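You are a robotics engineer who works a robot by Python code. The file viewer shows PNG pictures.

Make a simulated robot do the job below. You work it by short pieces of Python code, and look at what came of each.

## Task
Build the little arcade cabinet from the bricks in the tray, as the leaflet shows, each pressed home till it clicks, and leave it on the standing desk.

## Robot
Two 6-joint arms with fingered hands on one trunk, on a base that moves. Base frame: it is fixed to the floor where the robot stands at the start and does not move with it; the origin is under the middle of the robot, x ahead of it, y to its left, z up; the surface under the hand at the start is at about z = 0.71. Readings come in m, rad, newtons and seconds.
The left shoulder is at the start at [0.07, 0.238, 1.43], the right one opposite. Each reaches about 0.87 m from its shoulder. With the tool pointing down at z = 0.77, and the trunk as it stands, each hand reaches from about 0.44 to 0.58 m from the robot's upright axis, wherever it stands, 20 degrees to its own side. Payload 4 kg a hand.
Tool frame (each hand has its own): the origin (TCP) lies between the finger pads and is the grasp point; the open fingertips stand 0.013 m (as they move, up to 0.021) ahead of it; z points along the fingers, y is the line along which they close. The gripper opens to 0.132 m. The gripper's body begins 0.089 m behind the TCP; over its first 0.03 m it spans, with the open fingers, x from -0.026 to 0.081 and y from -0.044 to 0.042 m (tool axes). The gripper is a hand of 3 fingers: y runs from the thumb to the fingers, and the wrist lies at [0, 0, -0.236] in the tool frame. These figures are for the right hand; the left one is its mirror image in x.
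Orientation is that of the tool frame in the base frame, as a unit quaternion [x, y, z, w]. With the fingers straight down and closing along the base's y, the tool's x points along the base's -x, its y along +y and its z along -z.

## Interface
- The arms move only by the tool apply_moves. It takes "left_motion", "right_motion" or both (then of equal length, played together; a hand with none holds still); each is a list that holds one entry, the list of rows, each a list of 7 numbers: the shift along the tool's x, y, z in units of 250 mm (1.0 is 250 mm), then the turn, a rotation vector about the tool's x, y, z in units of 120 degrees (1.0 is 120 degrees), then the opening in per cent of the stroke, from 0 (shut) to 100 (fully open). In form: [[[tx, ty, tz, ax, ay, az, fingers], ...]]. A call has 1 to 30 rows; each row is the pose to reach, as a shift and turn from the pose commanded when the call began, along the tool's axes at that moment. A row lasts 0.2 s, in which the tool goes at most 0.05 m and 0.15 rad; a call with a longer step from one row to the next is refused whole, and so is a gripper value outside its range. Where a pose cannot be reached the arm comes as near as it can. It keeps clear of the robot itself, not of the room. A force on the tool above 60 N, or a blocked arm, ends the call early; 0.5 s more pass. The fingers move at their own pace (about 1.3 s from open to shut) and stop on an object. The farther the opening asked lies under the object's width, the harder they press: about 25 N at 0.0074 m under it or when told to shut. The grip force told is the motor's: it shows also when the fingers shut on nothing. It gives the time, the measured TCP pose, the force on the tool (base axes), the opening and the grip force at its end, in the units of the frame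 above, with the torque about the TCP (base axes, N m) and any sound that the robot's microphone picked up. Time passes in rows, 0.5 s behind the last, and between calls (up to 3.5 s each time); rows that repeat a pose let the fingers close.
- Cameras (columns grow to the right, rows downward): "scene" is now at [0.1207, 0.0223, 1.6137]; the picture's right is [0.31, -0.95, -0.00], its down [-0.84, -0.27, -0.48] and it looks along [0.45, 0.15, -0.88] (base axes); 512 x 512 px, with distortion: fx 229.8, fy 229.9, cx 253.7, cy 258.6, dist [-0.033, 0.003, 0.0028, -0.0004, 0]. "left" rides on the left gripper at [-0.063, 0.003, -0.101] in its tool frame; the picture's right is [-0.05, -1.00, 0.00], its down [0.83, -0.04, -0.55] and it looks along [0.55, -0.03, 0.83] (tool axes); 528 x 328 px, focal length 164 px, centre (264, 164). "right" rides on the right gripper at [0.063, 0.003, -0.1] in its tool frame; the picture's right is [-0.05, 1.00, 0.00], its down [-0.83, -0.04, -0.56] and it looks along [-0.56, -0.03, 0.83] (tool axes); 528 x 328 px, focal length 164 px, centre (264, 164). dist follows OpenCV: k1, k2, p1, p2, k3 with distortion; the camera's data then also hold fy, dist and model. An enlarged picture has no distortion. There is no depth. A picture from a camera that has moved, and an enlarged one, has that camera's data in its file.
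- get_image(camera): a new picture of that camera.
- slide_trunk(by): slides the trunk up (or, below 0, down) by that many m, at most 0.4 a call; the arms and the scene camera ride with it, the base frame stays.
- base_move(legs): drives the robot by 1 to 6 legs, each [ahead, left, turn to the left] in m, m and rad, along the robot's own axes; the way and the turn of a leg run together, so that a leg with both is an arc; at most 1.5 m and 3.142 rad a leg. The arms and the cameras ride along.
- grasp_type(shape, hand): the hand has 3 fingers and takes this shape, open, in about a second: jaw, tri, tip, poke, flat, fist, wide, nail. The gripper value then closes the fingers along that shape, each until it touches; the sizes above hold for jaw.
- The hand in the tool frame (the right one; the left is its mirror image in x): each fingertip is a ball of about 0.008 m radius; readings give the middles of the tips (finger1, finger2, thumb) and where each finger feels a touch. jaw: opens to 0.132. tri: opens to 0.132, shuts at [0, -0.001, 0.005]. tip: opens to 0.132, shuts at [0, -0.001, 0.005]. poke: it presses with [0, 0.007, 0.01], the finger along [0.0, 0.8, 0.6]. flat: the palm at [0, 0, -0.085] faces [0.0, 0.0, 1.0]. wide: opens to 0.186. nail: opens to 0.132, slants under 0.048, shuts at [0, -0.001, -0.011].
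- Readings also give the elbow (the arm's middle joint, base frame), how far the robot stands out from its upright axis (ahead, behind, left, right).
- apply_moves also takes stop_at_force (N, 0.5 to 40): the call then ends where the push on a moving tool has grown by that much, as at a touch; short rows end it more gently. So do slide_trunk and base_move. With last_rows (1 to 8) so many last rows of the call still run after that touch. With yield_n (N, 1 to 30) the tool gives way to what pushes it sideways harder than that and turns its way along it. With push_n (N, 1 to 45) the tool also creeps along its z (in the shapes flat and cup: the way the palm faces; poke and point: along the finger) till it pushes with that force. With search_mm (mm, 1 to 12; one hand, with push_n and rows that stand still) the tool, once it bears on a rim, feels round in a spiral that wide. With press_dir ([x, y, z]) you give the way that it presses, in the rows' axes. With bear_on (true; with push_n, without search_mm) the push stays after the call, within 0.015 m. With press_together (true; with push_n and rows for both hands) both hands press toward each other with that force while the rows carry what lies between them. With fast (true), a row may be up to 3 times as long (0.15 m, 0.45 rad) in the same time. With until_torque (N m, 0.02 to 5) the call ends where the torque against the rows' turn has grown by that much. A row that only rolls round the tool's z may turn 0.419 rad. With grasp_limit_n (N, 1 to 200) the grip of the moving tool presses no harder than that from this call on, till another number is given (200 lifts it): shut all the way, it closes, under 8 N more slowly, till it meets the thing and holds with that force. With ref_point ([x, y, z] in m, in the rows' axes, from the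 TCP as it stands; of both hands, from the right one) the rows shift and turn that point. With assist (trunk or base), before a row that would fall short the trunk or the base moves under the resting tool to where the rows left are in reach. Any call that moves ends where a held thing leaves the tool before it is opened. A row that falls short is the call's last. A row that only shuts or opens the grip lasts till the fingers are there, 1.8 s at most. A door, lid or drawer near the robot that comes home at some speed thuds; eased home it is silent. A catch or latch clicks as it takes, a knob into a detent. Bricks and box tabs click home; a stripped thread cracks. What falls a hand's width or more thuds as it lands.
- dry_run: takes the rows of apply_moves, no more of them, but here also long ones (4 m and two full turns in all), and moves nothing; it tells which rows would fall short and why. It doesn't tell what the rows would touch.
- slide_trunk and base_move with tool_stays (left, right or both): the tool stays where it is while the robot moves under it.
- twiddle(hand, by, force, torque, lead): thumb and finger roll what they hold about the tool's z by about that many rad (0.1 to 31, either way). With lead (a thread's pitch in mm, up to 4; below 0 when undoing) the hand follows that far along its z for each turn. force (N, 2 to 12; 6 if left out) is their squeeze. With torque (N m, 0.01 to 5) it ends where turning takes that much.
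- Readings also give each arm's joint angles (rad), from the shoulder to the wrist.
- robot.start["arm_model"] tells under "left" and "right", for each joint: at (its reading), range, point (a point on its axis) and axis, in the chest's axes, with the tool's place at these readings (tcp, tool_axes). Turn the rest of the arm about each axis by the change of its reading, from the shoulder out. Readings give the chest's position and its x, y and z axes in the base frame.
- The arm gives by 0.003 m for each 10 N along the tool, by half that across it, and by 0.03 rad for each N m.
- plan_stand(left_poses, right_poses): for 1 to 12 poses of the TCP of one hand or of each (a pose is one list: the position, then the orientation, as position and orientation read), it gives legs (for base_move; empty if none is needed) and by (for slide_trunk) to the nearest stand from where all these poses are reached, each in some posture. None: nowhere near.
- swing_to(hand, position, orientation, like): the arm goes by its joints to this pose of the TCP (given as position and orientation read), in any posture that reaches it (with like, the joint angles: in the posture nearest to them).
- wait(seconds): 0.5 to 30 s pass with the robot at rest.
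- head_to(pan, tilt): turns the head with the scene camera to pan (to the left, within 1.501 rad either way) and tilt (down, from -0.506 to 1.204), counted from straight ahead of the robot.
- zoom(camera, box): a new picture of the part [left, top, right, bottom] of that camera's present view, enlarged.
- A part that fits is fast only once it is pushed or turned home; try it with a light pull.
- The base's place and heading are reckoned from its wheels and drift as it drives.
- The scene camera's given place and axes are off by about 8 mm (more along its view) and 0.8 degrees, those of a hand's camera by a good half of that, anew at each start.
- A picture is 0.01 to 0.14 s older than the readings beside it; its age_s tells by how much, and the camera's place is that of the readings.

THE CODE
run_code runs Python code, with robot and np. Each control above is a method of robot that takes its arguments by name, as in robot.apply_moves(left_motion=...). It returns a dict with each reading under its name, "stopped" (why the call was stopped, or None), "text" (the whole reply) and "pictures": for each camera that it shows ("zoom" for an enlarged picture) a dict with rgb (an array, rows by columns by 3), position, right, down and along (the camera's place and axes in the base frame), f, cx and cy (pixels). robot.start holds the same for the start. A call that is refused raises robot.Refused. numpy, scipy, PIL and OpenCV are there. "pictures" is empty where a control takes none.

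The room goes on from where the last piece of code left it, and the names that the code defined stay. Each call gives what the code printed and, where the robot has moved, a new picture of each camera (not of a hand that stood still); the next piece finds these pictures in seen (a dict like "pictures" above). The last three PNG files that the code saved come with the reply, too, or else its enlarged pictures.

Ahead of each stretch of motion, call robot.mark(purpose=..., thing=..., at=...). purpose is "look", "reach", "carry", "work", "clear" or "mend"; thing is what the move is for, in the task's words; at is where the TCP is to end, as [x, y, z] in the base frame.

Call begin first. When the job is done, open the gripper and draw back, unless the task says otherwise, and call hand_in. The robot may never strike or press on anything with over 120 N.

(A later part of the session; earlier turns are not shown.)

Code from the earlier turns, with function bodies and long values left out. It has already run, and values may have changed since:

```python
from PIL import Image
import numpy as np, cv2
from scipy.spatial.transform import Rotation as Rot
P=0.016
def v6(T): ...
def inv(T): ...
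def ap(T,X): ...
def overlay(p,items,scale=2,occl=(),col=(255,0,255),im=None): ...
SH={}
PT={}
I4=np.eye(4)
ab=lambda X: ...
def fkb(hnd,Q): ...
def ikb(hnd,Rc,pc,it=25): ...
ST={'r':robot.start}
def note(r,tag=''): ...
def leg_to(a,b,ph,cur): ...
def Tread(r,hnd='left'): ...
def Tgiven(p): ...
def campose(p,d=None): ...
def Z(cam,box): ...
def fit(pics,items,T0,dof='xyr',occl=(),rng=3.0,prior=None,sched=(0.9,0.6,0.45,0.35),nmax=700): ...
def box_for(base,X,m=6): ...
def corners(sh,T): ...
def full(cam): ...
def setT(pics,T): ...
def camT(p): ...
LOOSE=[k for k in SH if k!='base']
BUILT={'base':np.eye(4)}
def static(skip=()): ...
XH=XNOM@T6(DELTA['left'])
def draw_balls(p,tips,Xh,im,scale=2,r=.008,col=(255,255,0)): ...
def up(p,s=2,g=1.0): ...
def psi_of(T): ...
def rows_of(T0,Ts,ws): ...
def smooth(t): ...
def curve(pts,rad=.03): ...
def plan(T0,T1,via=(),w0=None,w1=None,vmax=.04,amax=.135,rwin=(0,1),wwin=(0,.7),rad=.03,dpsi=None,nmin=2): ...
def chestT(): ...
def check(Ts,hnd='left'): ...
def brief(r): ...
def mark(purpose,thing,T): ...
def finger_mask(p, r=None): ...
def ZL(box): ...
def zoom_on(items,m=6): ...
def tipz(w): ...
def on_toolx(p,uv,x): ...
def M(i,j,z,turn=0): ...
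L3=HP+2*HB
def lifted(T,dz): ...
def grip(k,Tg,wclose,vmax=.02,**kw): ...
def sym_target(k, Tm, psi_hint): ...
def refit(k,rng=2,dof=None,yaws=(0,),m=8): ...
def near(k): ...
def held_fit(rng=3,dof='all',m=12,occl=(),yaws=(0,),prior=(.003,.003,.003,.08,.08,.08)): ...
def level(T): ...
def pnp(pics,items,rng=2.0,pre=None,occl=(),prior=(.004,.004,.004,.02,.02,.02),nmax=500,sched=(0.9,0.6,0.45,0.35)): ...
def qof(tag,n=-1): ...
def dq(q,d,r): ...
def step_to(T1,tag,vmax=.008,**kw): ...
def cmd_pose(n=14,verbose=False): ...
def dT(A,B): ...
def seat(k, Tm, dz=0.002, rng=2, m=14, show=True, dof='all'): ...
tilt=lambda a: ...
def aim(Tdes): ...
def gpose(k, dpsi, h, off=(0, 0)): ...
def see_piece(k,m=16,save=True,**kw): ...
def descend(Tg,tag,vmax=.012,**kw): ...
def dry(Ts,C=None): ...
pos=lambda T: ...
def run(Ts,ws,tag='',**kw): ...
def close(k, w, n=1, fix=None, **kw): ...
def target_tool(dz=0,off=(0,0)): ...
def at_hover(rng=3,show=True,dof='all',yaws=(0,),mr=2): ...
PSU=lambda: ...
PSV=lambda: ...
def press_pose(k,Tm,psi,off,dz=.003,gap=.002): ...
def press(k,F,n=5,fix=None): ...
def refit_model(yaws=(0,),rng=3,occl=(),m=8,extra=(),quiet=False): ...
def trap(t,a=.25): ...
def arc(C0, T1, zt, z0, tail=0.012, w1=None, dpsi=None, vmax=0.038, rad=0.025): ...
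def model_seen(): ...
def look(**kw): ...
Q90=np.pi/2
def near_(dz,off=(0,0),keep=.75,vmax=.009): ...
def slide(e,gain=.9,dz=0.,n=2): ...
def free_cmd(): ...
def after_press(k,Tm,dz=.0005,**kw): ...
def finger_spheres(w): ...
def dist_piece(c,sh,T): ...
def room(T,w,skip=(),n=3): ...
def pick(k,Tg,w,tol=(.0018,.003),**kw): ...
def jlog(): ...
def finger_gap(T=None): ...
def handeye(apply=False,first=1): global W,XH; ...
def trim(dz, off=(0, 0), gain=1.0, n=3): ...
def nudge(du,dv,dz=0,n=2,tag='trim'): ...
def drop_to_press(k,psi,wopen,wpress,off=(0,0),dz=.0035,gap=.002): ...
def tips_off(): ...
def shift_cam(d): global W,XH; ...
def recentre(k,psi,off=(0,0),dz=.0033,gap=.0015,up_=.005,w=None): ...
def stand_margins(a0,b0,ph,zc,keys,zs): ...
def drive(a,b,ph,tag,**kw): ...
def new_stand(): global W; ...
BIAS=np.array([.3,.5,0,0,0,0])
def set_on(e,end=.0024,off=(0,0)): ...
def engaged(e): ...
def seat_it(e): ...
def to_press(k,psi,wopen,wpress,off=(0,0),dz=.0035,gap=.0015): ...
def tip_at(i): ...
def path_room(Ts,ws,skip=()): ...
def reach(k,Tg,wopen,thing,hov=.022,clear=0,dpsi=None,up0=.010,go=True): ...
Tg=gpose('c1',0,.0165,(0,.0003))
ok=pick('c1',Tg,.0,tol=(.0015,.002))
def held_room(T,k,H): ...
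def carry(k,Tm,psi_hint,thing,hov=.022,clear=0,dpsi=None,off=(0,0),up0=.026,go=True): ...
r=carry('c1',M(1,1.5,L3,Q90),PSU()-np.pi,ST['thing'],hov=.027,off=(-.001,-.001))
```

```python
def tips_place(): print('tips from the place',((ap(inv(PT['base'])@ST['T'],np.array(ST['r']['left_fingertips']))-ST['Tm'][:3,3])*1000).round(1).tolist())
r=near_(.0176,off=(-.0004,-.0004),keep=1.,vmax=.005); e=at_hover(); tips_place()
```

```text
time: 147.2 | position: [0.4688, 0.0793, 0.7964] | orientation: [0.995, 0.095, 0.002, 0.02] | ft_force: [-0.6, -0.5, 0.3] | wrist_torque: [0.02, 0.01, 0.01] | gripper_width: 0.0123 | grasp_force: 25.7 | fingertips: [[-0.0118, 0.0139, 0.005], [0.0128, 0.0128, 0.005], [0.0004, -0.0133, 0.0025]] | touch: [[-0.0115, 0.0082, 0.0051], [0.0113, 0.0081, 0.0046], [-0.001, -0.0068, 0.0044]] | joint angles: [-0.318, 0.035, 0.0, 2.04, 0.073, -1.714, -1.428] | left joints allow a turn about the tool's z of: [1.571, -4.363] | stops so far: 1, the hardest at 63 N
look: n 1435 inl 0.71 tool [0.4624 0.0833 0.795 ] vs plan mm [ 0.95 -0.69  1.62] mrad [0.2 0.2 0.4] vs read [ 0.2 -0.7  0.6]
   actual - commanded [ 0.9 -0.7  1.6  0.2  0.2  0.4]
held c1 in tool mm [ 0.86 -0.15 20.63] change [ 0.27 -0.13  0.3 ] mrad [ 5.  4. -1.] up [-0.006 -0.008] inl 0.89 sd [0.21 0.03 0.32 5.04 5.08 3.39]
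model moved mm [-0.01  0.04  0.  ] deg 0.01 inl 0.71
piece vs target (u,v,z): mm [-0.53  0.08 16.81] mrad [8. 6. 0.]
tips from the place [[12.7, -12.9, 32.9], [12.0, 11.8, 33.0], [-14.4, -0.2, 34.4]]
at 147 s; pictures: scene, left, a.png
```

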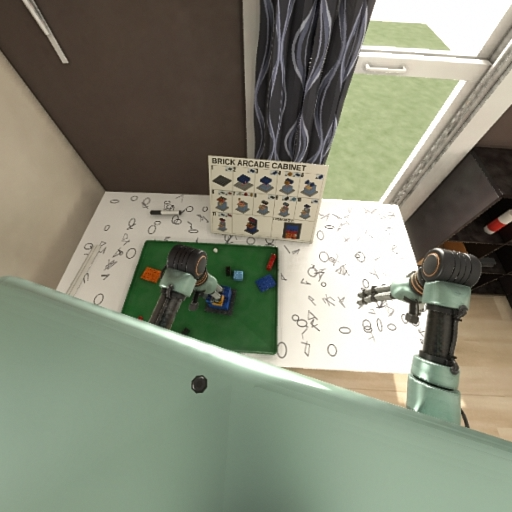

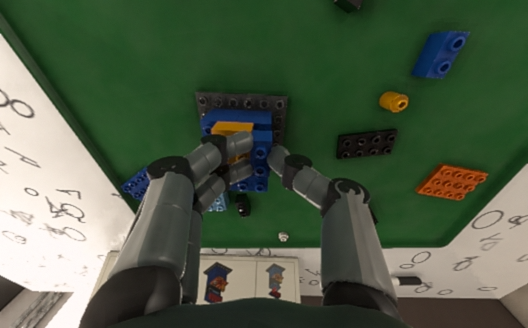

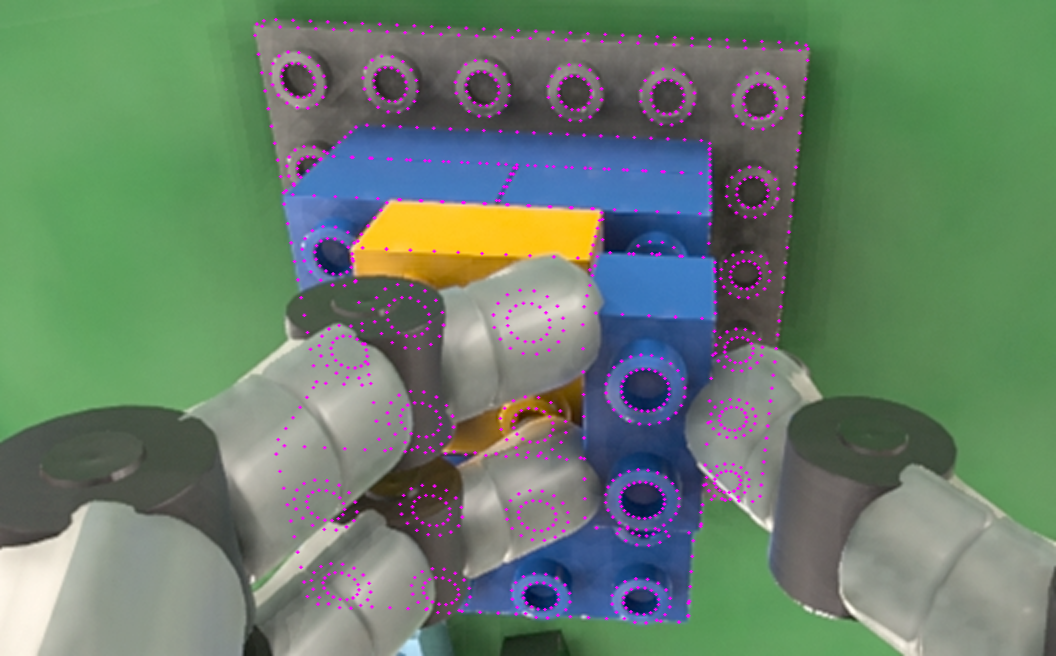

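```python
def drop_to_press(k,psi,wopen,wpress,off=(0,0),dz=.0035,gap=.002,pre=None):
    C1=ST['C'].copy(); T0=[]; w0=[]
    if pre is not None: C1[:3,3]+=PT['base'][:3,:3]@np.array(pre); T0=[C1,C1]; w0=[ST['w']]*2
    ST['D'][3:]*=.5; A=aim(press_pose(k,ST['Tm'],psi,off,dz,gap)); top=lifted(A,.002)
    T2,_=plan(C1,top,via=[[*C1[:2,3],max(top[2,3],C1[2,3])]],vmax=.009,rad=.006)
    Ts=T0+[C1]+T2+[A]; ws=w0+[wopen]*(1+len(T2))+[wpress]
    if wopen-wpress>.003: Ts.insert(-1,top); ws.insert(-1,wpress)
    mark('work',ST['thing'],lifted(A,-.005)); r=run(Ts,ws,'to press '+k); ST['held']=None
    return after_press(k,ST['Tm'],dz=dz,rng=3)
T,e=drop_to_press('c1',PSU()-np.pi,.028,.028,off=(0,-.021),gap=.002,pre=(.0003,-.0002,0))
```

```text
time: 149.8 | position: [0.4656, 0.0988, 0.8016] | orientation: [0.994, 0.106, -0.004, 0.001] | ft_force: [-0.5, 0.8, 0.1] | wrist_torque: [-0.01, -0.02, -0.01] | gripper_width: 0.0286 | grasp_force: 0.1 | fingertips: [[-0.0127, 0.0217, 0.0052], [0.0119, 0.0225, 0.0055], [0.0003, -0.0236, 0.0044]] | joint angles: [-0.312, 0.091, 0.0, 2.051, 0.089, -1.742, -1.384] | left joints allow a turn about the tool's z of: [1.571, -4.363] | stops so far: 1, the hardest at 63 N
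look: n 1239 inl 0.54 tool [0.4587 0.1031 0.7996] vs plan mm [ 0.61 -0.41  0.98] mrad [-1.2  7.7  5. ] vs read [0.3 0.7 0.2]
model moved mm [ 0.33 -1.61  0.  ] deg 0.36 inl 0.61
look: n 1558 inl 0.70 tool [0.4587 0.1031 0.7995] vs plan mm [ 0.04  0.   -0.08] mrad [0.3 0.2 0.2] vs read [0.4 0.7 0.1]
   actual - commanded [ 0.7 -0.4  0.9 -0.9  7.9  5.2]
model moved mm [0.01 0.03 0.  ] deg 0.01 inl 0.63
c1 seat: mm [ 1.02 -0.35  3.73] mrad [-10. -18.  -4.] inl 0.53 sd [ 0.43  0.19  1.1   9.26 11.05  7.01]
tips in model frame, from the place: [[-1.4, -12.7, 36.9], [-0.5, 11.9, 36.4], [-46.6, 0.4, 37.6]]
at 150 s; pictures: scene, left, a.png
```

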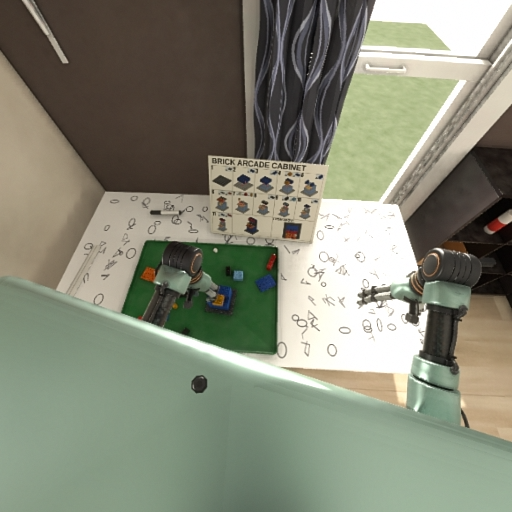

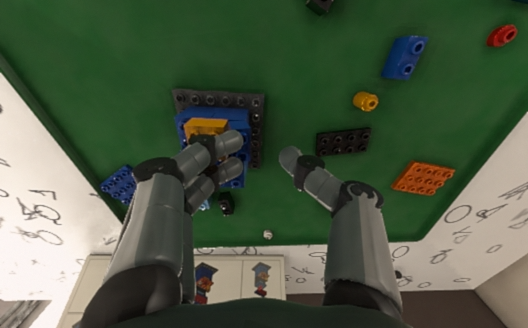

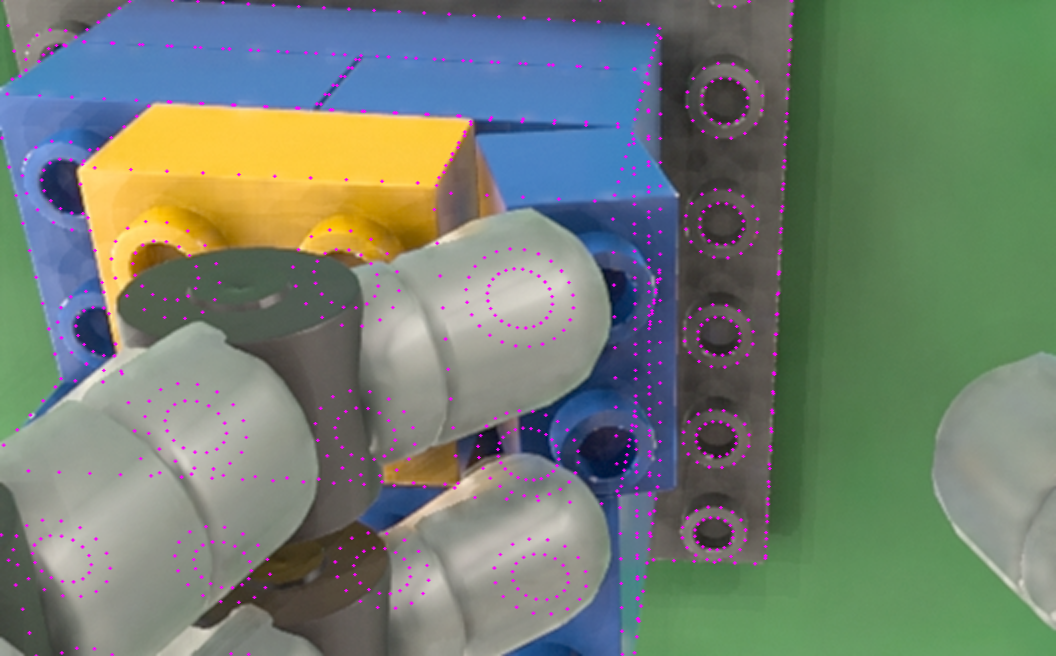

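```python
k='c1'; Tm=ST['Tm']; T0=lifted(PT['base']@Tm,.003); p=zoom_on([(SH[k],T0)],m=22); oc=[(SH[q],PT['base']@Tq) for q,Tq in BUILT.items()]
res=[]
for ang in (-10,-14,-18,-22,-26):
  for dz in (.002,.004):
    Rm=np.eye(4); Rm[:3,:3]=Rot.from_rotvec([0,np.radians(ang),0]).as_matrix(); Tl=Tm.copy(); Tl[:3,:3]=Rm[:3,:3]@Tm[:3,:3]; Tl[2,3]+=dz
    T,inf=fit([p],[(SH[k],I4)],PT['base']@Tl,'all',rng=3,occl=oc,prior=[.004,.004,.004,.2,.2,.2]); res.append((inf['inl'],T,inf))
    Tl=inv(PT['base'])@T; print(ang,dz,'%.2f'%inf['inl'],((Tl[:3,3]-Tm[:3,3])*1000).round(1),np.degrees(Rot.from_matrix(Tl[:3,:3]@Tm[:3,:3].T).as_rotvec()).round(1))
T=max(res,key=lambda a:a[0])[1]
Image.fromarray(draw_balls(p,np.array(ST['r']['left_fingertips']),XH,overlay(p,[(SH[k],T)],im=up(p,2,.7)))).save('a.png')
s=Z('scene',[195,278,240,323]); Image.fromarray(up(s,2,.7)).save('s.png')
rr=robot.get_image(camera='right')['pictures']['right']; Image.fromarray(up(rr,2,.8)).save('r.png')
print(ST['r']['text'])
```

```text
-10 0.002 0.84 [-0.   0.3  2.2] [ -0.1 -18.2  -0.2]
-10 0.004 0.85 [-0.   0.1  2.4] [ -0.3 -18.2  -0.1]
-14 0.002 0.84 [-0.   0.3  2.3] [ -0.1 -18.2  -0.2]
-14 0.004 0.84 [-0.   0.3  2.3] [ -0.  -18.2  -0.2]
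-18 0.002 0.84 [-0.   0.3  2.2] [ -0.1 -18.2  -0.1]
-18 0.004 0.83 [-0.   0.3  2.3] [ -0.1 -18.2  -0.1]
-22 0.002 0.84 [-0.   0.3  2.2] [ -0.1 -18.2  -0.2]
-22 0.004 0.84 [-0.   0.3  2.3] [ -0.1 -18.2  -0.2]
-26 0.002 0.84 [-0.   0.3  2.3] [ -0.1 -18.2  -0.2]
-26 0.004 0.84 [-0.   0.3  2.3] [ -0.1 -18.2  -0.2]
time: 149.8
left_position: [0.4656, 0.0988, 0.8016]
left_orientation: [0.994, 0.106, -0.004, 0.001]
left_ft_force: [-0.5, 0.8, 0.1]
left_wrist_torque: [-0.01, -0.02, -0.01]
left_gripper_width: 0.0286
left_grasp_force: 0.1
left_shape: tip
left_fingertips: [[-0.0127, 0.0217, 0.0052], [0.0119, 0.0225, 0.0055], [0.0003, -0.0236, 0.0044]]
left_joint angles: [-0.312, 0.091, 0.0, 2.051, 0.089, -1.742, -1.384]
left_elbow: [0.1502, 0.0905, 1.0147]
right_position: [0.6034, -0.4282, 0.8761]
right_orientation: [-0.034, 0.999, 0.0, -0.001]
right_ft_force: [0.2, 0.0, 0.4]
right_wrist_torque: [0.0, -0.03, 0.01]
right_gripper_width: 0.1319
right_grasp_force: 0.1
right_shape: jaw
right_fingertips: [[0.0126, 0.0741, 0.005], [-0.0122, 0.0743, 0.0049], [0.0, -0.0741, 0.0038]]
right_joint angles: [0.052, 0.18, 0.0, 1.932, 0.195, -1.979, -1.501]
right_elbow: [0.3055, -0.4611, 1.0154]
left joints allow a turn about the tool's z of: [1.571, -4.363]
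trunk travel left (down, up): [-0.775, 0.165]
robot x, y, heading: [0.1687, -0.1737, 0.069]
stands out: [0.459, 0.264, 0.321, 0.366]
chest position: [0.1691, -0.1769, 1.329]
chest axes: [[0.9977, 0.0675, -0.0013], [-0.0675, 0.9977, 0.0003], [0.0013, -0.0002, 1.0]]
head pan, tilt: [0.316, 1.072]
stops so far: 1, the hardest at 63 N
at 150 s; pictures: a.png, s.png, r.png
```

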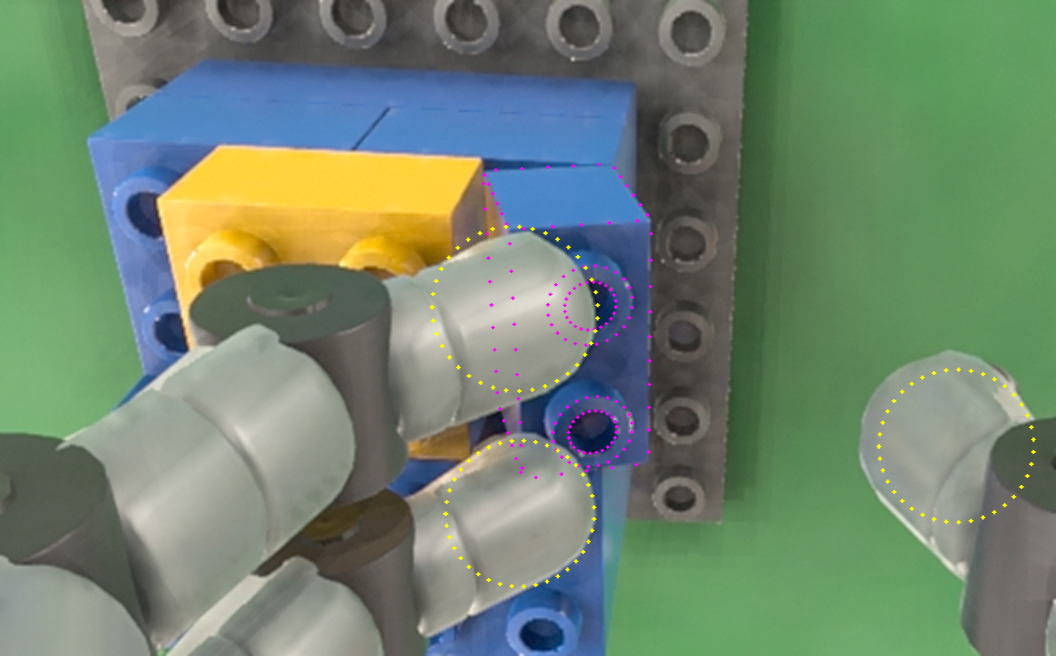

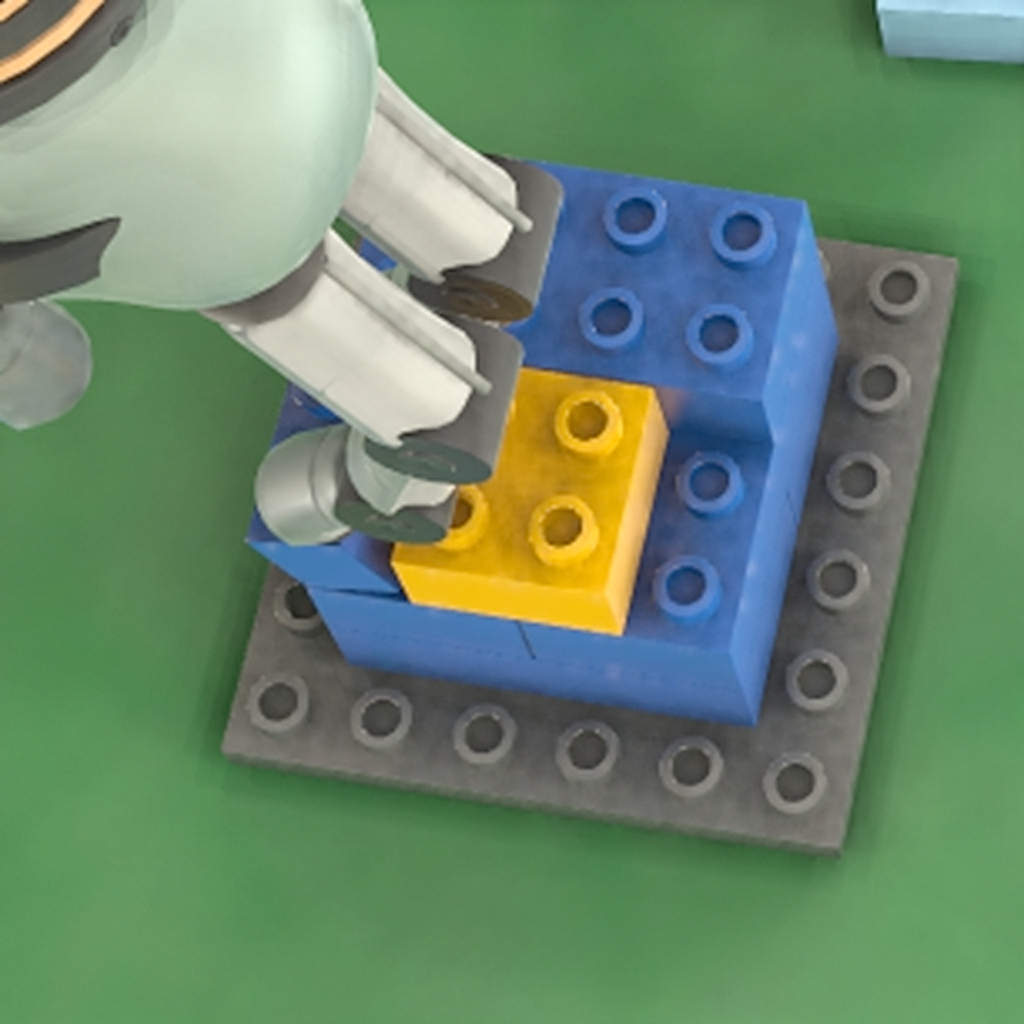

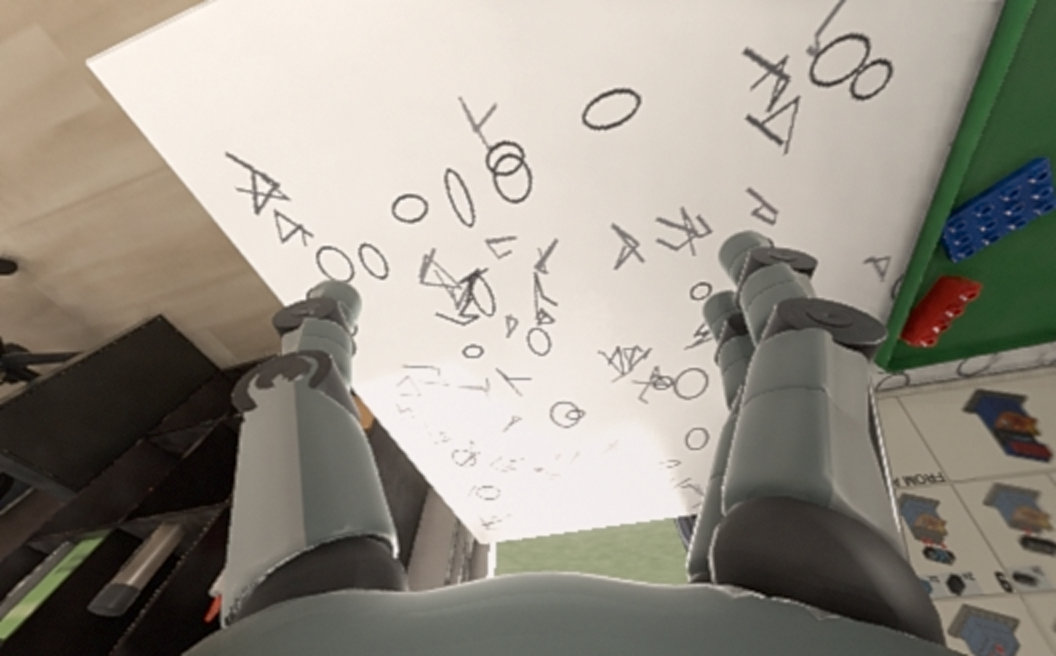

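```python
def fing_now(): return (ap(inv(PT['base'])@ST['T'],np.array(ST['r']['left_fingertips']))-ST['Tm'][:3,3])
def shifted(C,d): C1=C.copy(); C1[:3,3]+=PT['base'][:3,:3]@np.array(d); return C1
f0=fing_now()[:2].mean(0); C0=ST['C']
way=[(-.008,.0372),(-.019,.035),(-.0265,.028),(-.0265,.0238),(-.023,.0238),(-.0195,.0246),(-.0165,.0255),(-.0146,.026)]
Ts=[shifted(C0,(u-f0[0],-.0005-f0[1],z-f0[2])) for u,z in way]
mark('mend',ST['thing'],Ts[-1]); r=run(Ts,[ST['w']]*len(Ts),'right c1')
T,e=after_press('c1',ST['Tm'],dz=.003,rng=4,m=22)
```

```text
time: 151.7 | position: [0.4608, 0.1149, 0.7918] | orientation: [0.994, 0.106, -0.004, 0.001] | ft_force: [0.6, -0.1, 0.8] | wrist_torque: [-0.02, -0.01, -0.01] | gripper_width: 0.0287 | grasp_force: 0.1 | fingertips: [[-0.0127, 0.0217, 0.0052], [0.0119, 0.0225, 0.0055], [0.0003, -0.0236, 0.0044]] | touch: [-, [0.0091, 0.03, 0.008], -] | joint angles: [-0.326, 0.159, 0.0, 2.025, 0.152, -1.698, -1.358] | left joints allow a turn about the tool's z of: [1.571, -4.363] | stops so far: 1, the hardest at 63 N
look: n 1444 inl 0.55 tool [0.4551 0.1185 0.7885] vs plan mm [0.07 1.76 0.48] mrad [1.1 5.3 4.8] vs read [ 0.7  0.4 -0.9]
model moved mm [-0.02 -0.02  0.  ] deg 0.25 inl 0.51
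look: n 1464 inl 0.58 tool [0.455  0.1185 0.7886] vs plan mm [-0.07 -0.02  0.14] mrad [-0.5 -0.4 -0. ] vs read [ 0.6  0.4 -0.8]
   actual - commanded [-0.   1.7  0.6  0.6  4.9  4.8]
model moved mm [ 0.01 -0.06  0.  ] deg 0.01 inl 0.57
model moved mm [-0.01 -0.02  0.  ] deg -0.02 inl 0.52
look: n 1471 inl 0.59 tool [0.455  0.1185 0.7887] vs plan mm [-0.02 -0.03  0.06] mrad [-0.1  0.1 -0. ] vs read [ 0.6  0.3 -0.7]
model moved mm [-0.01 -0.06  0.  ] deg 0.02 inl 0.56
look: n 1480 inl 0.60 tool [0.455  0.1184 0.7887] vs plan mm [-0.01 -0.05  0.05] mrad [-0.1  0.2 -0. ] vs read [ 0.6  0.3 -0.6]
   actual - commanded [-0.   1.7  0.7  0.4  5.2  4.7]
model moved mm [ 0.01 -0.08  0.  ] deg -0.00 inl 0.58
c1 seat: mm [ 0.65 -0.29  2.39] mrad [5. 6. 5.] inl 0.65 sd [ 0.97  1.04  2.23 18.54 18.86 22.86]
tips in model frame, from the place: [[-17.6, -12.8, 26.0], [-16.6, 11.8, 25.6], [-62.8, 0.5, 26.8]]
at 152 s; pictures: scene, left, a.png
```

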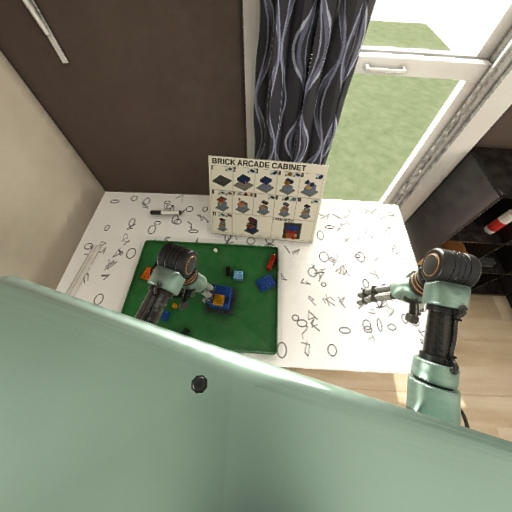

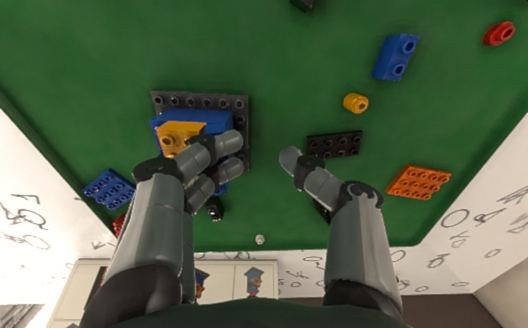

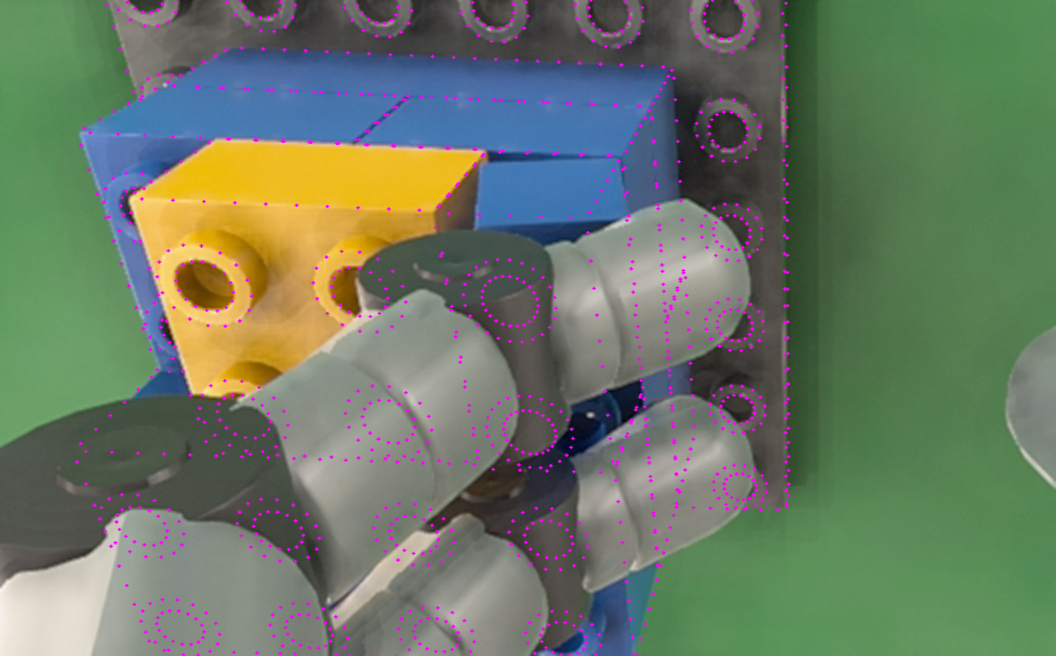

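```python
def tilt_fit(k,angs,m=20,axis=1):
    Tm=ST['Tm']; T0=lifted(PT['base']@Tm,.003); p=zoom_on([(SH[k],T0)],m=m); oc=[(SH[q],PT['base']@Tq) for q,Tq in BUILT.items() if q!=k]; res=[]
    for ang in angs:
        v=np.zeros(3); v[axis]=np.radians(ang); Tl=Tm.copy(); Tl[:3,:3]=Rot.from_rotvec(v).as_matrix()@Tm[:3,:3]; Tl[2,3]+=.003
        T,inf=fit([p],[(SH[k],I4)],PT['base']@Tl,'all',rng=2,occl=oc,prior=[.002,.002,.002,.15,.15,.15]); res.append((inf['inl'],T,inf))
        Tl=inv(PT['base'])@T; print(ang,'%.2f'%inf['inl'],((Tl[:3,3]-Tm[:3,3])*1000).round(1),np.degrees(Rot.from_matrix(Tl[:3,:3]@Tm[:3,:3].T).as_rotvec()).round(1))
    T=max(res,key=lambda a:a[0])[1]
    Image.fromarray(draw_balls(p,np.array(ST['r']['left_fingertips']),XH,overlay(p,[(SH[k],T)],im=up(p,2,.7)))).save('a.png'); return T
T=tilt_fit('c1',(-14,-11,-8,-5,-2))
s=Z('scene',[195,278,240,323]); Image.fromarray(up(s,2,.7)).save('s.png')
```

```text
-14 1.00 [0.6 0.2 2.1] [ -0.2 -14.5  -0.7]
-11 1.00 [0.7 0.2 2.1] [ -0.3 -14.5  -0.9]
-8 0.76 [-0.4 -0.5  3.7] [-1.1 -8.1  0.7]
-5 0.61 [ 0.3 -0.1  1.7] [ 3.9 -3.7 -0. ]
-2 0.62 [-0.4 -0.7  2.4] [ 0.1 -0.2  0.6]
at 152 s; pictures: a.png, s.png
```

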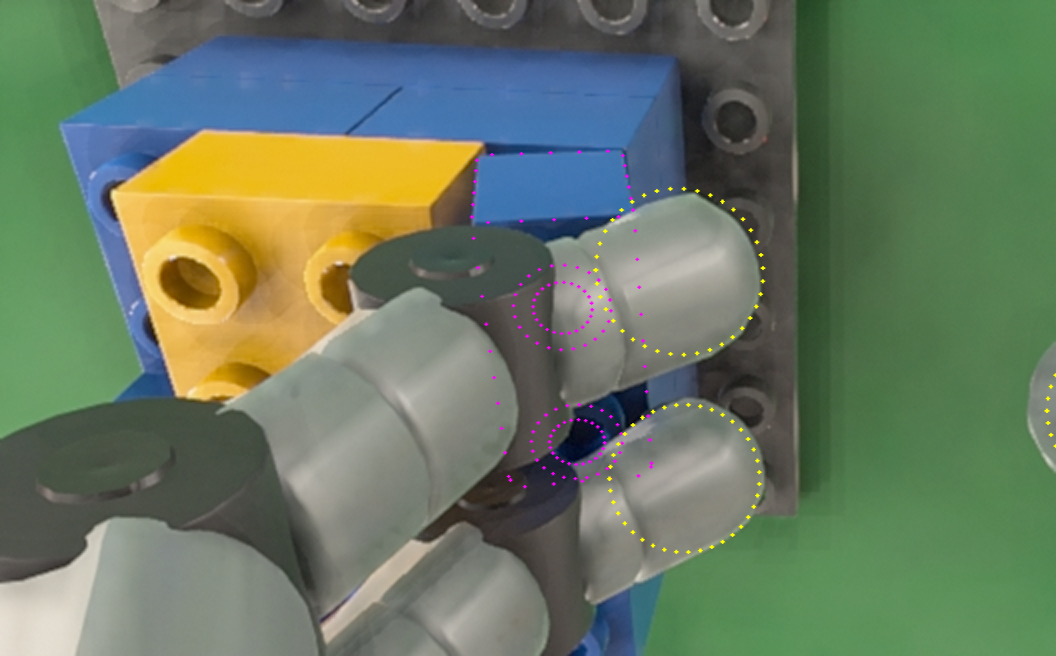

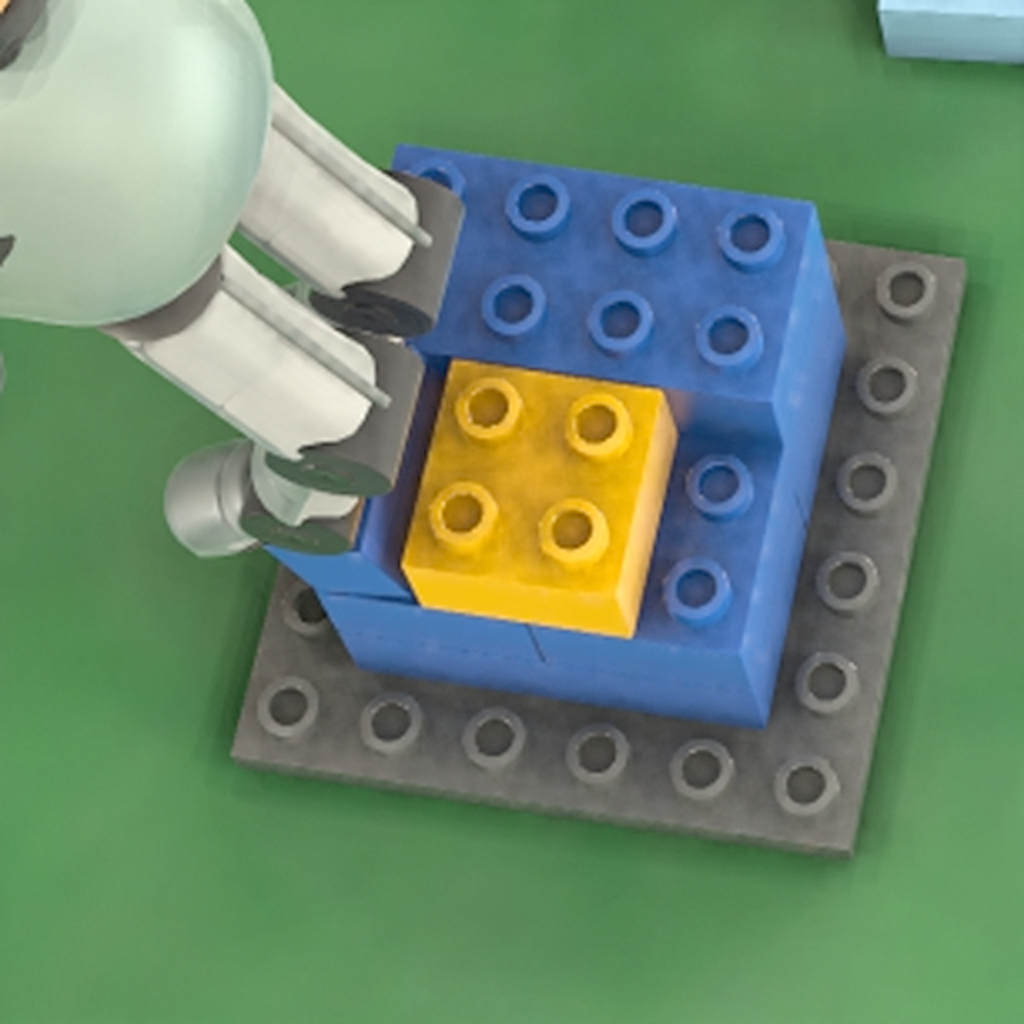

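```python
f0=fing_now()[:2].mean(0); C0=ST['C']
way=[(-.0192,.0285),(-.0175,.0345),(-.011,.038),(-.0045,.038),(-.003,.037)]
Ts=[shifted(C0,(u-f0[0],-f0[1],z-f0[2])) for u,z in way]
mark('mend',ST['thing'],Ts[-1]); r=run(Ts,[ST['w']]*len(Ts),'over c1')
f=look(occl=[(SH['c1'],T)],log=False); refit_model(occl=[(SH['c1'],T)]); tips_place(); T=tilt_fit('c1',(-18,-14,-8,-2))
```

```text
time: 153.2 | position: [0.4678, 0.1012, 0.8026] | orientation: [0.994, 0.106, -0.004, 0.001] | ft_force: [-0.7, -0.8, 0.4] | wrist_torque: [0.02, 0.0, -0.01] | gripper_width: 0.0287 | grasp_force: 0.1 | fingertips: [[-0.0127, 0.0217, 0.0052], [0.0119, 0.0225, 0.0055], [0.0003, -0.0236, 0.0044]] | joint angles: [-0.309, 0.094, 0.0, 2.047, 0.093, -1.742, -1.382] | left joints allow a turn about the tool's z of: [1.571, -4.363] | stops so far: 1, the hardest at 63 N
look: n 1497 inl 0.59 tool [0.4604 0.1052 0.7992] vs plan mm [1.82 2.07 0.  ] mrad [-0.5  3.1  4.6] vs read [ 0.3  0.5 -0.4]
model moved mm [ 0.01 -0.07  0.  ] deg -0.04 inl 0.68
look: n 1497 inl 0.60 tool [0.4604 0.1052 0.7992] vs plan mm [ 0.   -0.05  0.04] mrad [0.  0.2 0. ] vs read [ 0.3  0.4 -0.3]
   actual - commanded [ 1.8  2.   0.  -0.5  3.3  4.7]
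model moved mm [ 0.01 -0.06  0.  ] deg 0.01 inl 0.68
tips from the place [[-3.5, -10.4, 36.5], [-2.6, 14.2, 36.1], [-48.7, 2.9, 37.3]]
-18 0.67 [ 0.4 -0.2  1.7] [ -1.3 -15.3   0. ]
-14 0.69 [0.5 0.3 1.2] [ -0.6 -15.3   0.2]
-8 0.68 [0.5 0.3 1.2] [ -0.6 -15.2   0.1]
-2 0.44 [0.5 0.2 2.4] [ 0.2 -1.4  0.9]
at 153 s; pictures: scene, left, a.png
```

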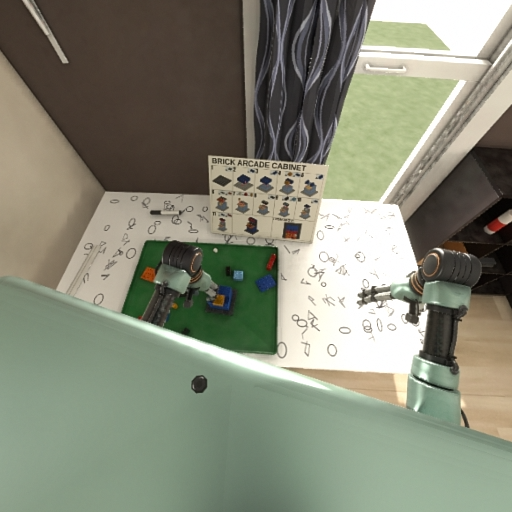

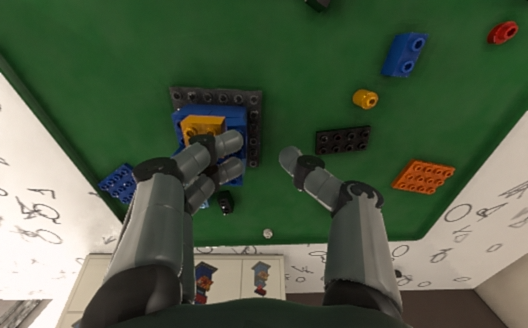

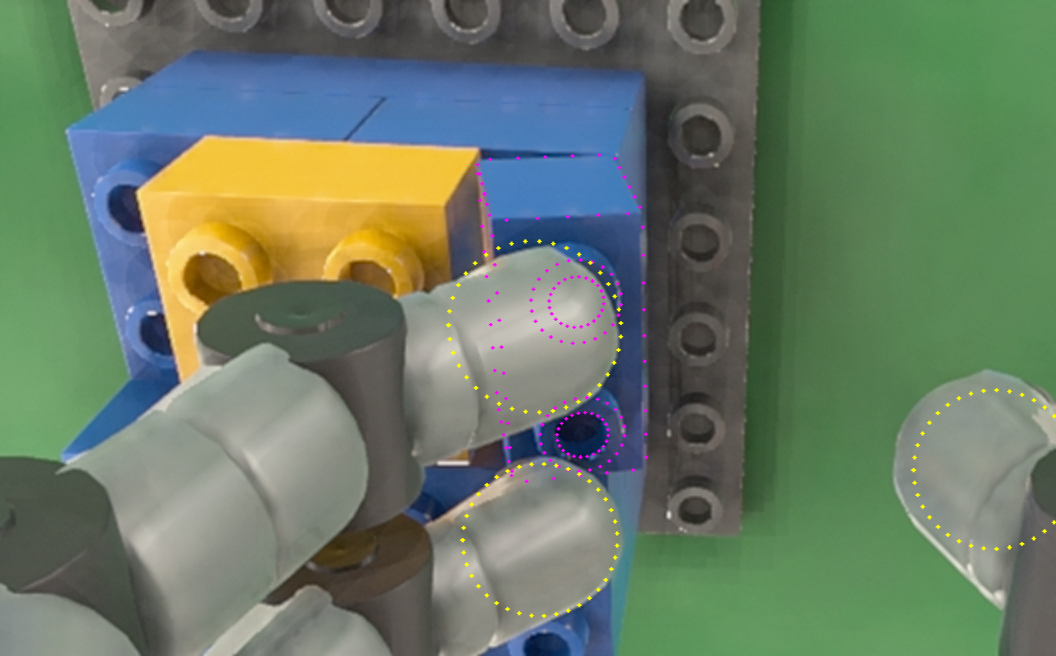

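```python
C0=ST['C']; Ts=[shifted(C0,(u,-.0015,0)) for u in (0,0,.0008,.0025,.0045,.0062,.007,.007)]
mark('mend',ST['thing'],lifted(Ts[-1],-.005)); r=run(Ts,[ST['w']]*len(Ts),'press c1',push_n=10)
T,e=after_press('c1',ST['Tm'],dz=.001); T=tilt_fit('c1',(-14,-7,0))
```

```text
time: 155.3 | position: [0.4663, 0.0942, 0.7977] | orientation: [0.994, 0.105, -0.002, 0.001] | ft_force: [-1.6, 2.9, 12.1] | wrist_torque: [-0.19, 0.0, -0.03] | gripper_width: 0.0271 | grasp_force: 0.1 | fingertips: [[-0.0126, 0.0194, 0.0049], [0.0129, 0.02, 0.0046], [0.0003, -0.0236, 0.0044]] | touch: [[-0.0096, 0.019, 0.0139], [0.0084, 0.0189, 0.0145], -] | joint angles: [-0.309, 0.066, 0.0, 2.033, 0.068, -1.726, -1.398] | left joints allow a turn about the tool's z of: [1.571, -4.363] | heard: click | stops so far: 1, the hardest at 63 N
look: n 1425 inl 0.61 tool [0.4605 0.0987 0.7945] vs plan mm [ 1.42  0.79 -0.6 ] mrad [-1.6 -3.9 -0.1] vs read [ 0.4  0.4 -0.1]
model moved mm [-0.01 -0.07  0.  ] deg -0.01 inl 0.69
   actual - commanded [ 1.1  2.1  4.6 -3.6 -3.1  2.4]
model moved mm [0.01 0.   0.  ] deg -0.01 inl 0.68
c1 seat: mm [ 0.6   0.16 -0.  ] mrad [  2. -24.  -4.] inl 0.74 sd [ 0.26  0.08  0.61  9.02 15.75  3.87]
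tips in model frame, from the place: [[0.4, -11.6, 32.2], [1.2, 13.9, 32.4], [-42.5, 1.6, 32.5]]
-14 0.30 [1.6 0.  2.3] [  1.4 -14.7  -0.3]
-7 0.38 [-0.5 -4.3  2.4] [-7.8 -8.   0. ]
0 0.67 [ 0.1 -0.6 -0.2] [-1.6  0.3 -0.3]
at 155 s; pictures: scene, left, a.png
```

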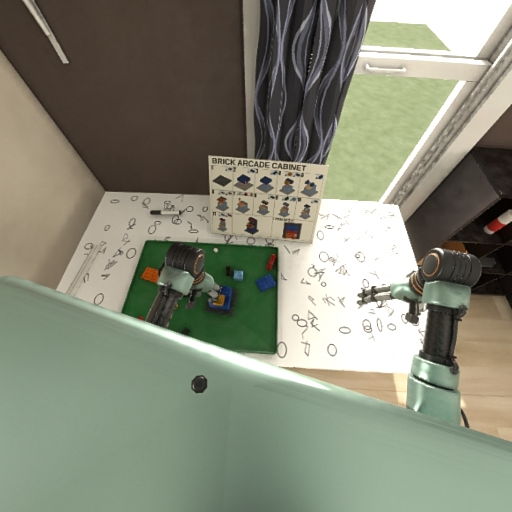

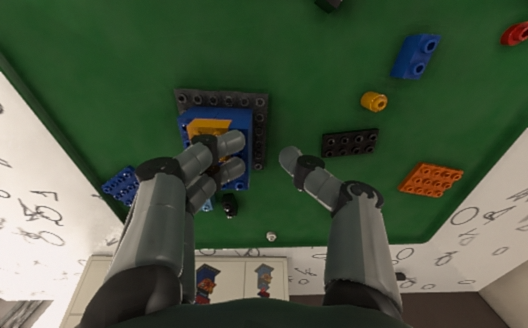

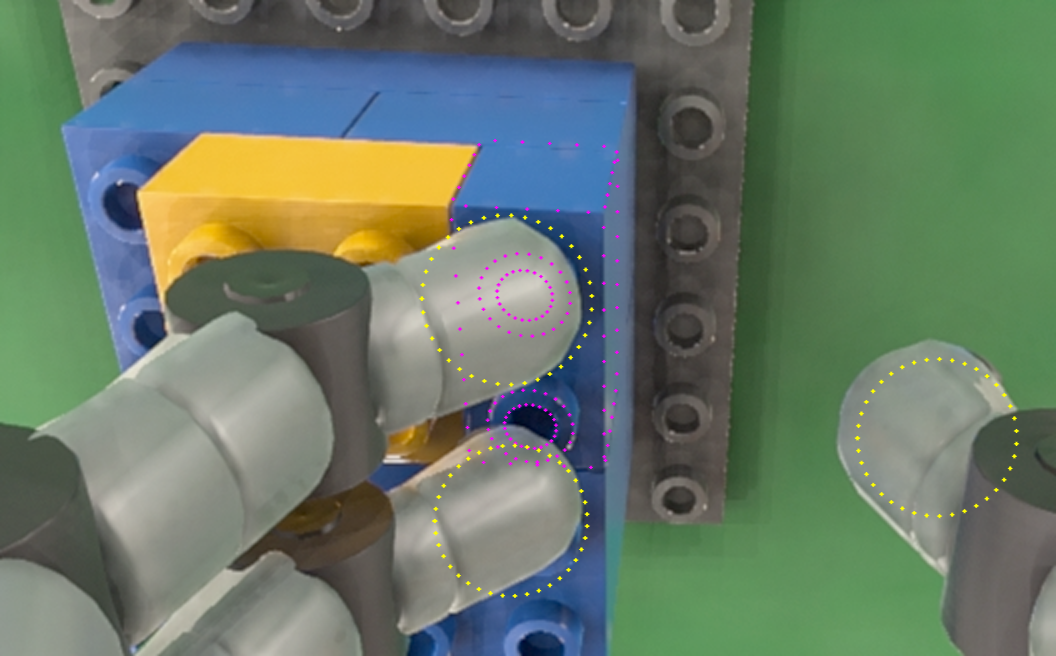

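```python
BUILT['c1']=ST['Tm'].copy()
r=reach('c2',gpose('c2',0,.0175,(0,.0003)),.030,'blue 1x2 brick',hov=.02)
if r: see_piece('c2'); refit_model()
```

```text
rows 8 least room on the way ('c2', 15.4)
time: 157.4 | position: [0.3703, 0.2112, 0.7568] | orientation: [0.995, 0.097, -0.001, 0.001] | ft_force: [0.5, 0.1, 0.2] | wrist_torque: [0.0, 0.0, -0.01] | gripper_width: 0.0298 | grasp_force: 0.1 | fingertips: [[-0.0124, 0.0226, 0.005], [0.0122, 0.0235, 0.0064], [-0.0003, -0.0241, 0.004]] | joint angles: [-0.658, 0.675, 0.0, 2.0, 0.546, -1.267, -1.166] | left joints allow a turn about the tool's z of: [1.745, -4.189] | stops so far: 1, the hardest at 63 N
look: n 840 inl 0.71 tool [0.3628 0.2143 0.7554] vs plan mm [0.52 2.01 0.48] mrad [-1.4  0.5  3.1] vs read [-0.1 -0.3  0.2]
   actual - commanded [ 0.5  2.   0.5 -1.4  0.5  3.1]
c2 moved mm [-0.03  0.05  0.  ] deg 0.12 inl 0.92
   in tool mm [-0.51  1.02 42.68]
model moved mm [0. 0. 0.] deg 0.00 inl 0.00
at 157 s; pictures: scene, left, a.png
```

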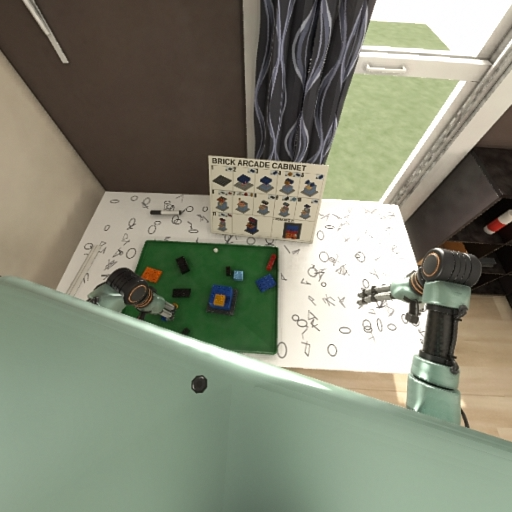

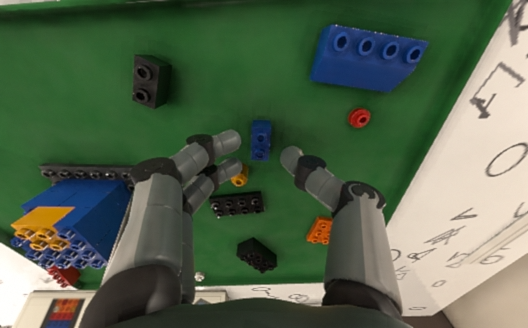

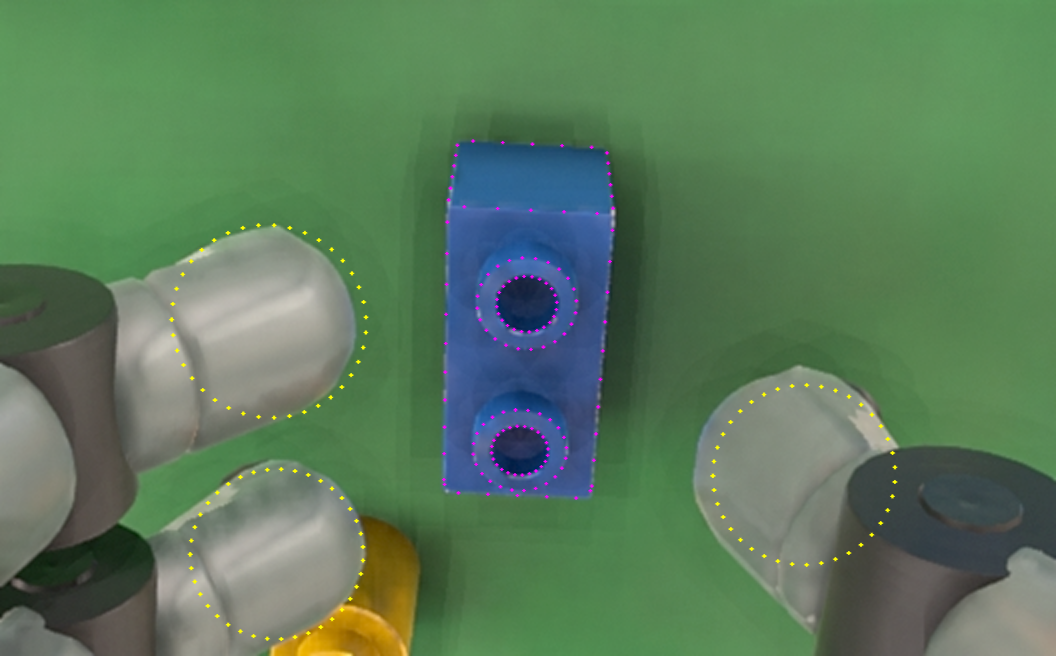

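```python
Tg=gpose('c2',0,.0175,(0,0)); ok=pick('c2',Tg,.0,tol=(.0015,.002)); print(ok)
```

```text
time: 158.1 | position: [0.3697, 0.2081, 0.7363] | orientation: [0.995, 0.097, -0.001, 0.0] | ft_force: [0.2, -0.5, 0.2] | wrist_torque: [0.0, -0.01, -0.04] | gripper_width: 0.0298 | grasp_force: 0.0 | fingertips: [[-0.0124, 0.0226, 0.005], [0.0122, 0.0235, 0.0064], [-0.0003, -0.0241, 0.004]] | joint angles: [-0.627, 0.597, 0.0, 1.934, 0.501, -1.255, -1.23] | left joints allow a turn about the tool's z of: [1.745, -4.189] | stops so far: 1, the hardest at 63 N
look: n 712 inl 0.79 tool [0.3624 0.2121 0.735 ] vs plan mm [0.34 0.99 0.54] mrad [-1.6  1.1  4.5] vs read [-0.6  0.5  0.7]
   actual - commanded [ 0.3  1.   0.5 -1.6  1.1  4.5]
c2 moved mm [-0.03  0.03  0.  ] deg -0.08 inl 0.93
   in tool mm [ 0.38 -1.01 22.26]
time: 159.4 | position: [0.3694, 0.2082, 0.7365] | orientation: [0.995, 0.098, 0.0, 0.0] | ft_force: [0.8, -0.8, 0.5] | mean force: [0.22, -0.03, 0.45] | wrist_torque: [-0.06, -0.01, 0.01] | gripper_width: 0.0131 | grasp_force: 24.9 | fingertips: [[-0.0127, 0.0137, 0.0048], [0.0123, 0.012, 0.0043], [0.0004, -0.0152, 0.0039]] | touch: [[-0.0124, 0.007, 0.0053], [0.0108, 0.0073, 0.0047], [0.0003, -0.0094, 0.0032]] | joint angles: [-0.628, 0.599, 0.0, 1.934, 0.501, -1.253, -1.23] | left joints allow a turn about the tool's z of: [1.745, -4.189] | stops so far: 1, the hardest at 63 N
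look: n 498 inl 0.79 tool [0.362  0.2122 0.7351] vs plan mm [-0.37  0.16  0.13] mrad [-1.  -0.5  0.2] vs read [-0.7  0.6  0.7]
   actual - commanded [-0.   1.2  0.7 -2.7  0.6  4.7]
held c2 in tool mm [ 0.28 -1.25 21.31] change [-0.42 -0.45 -1.09] mrad [ 18.  -7. -26.] up [ 0.011 -0.017] inl 0.94 sd [0.24 0.04 0.36 6.71 5.47 3.02]
True
at 159 s; pictures: scene, left, a.png
```

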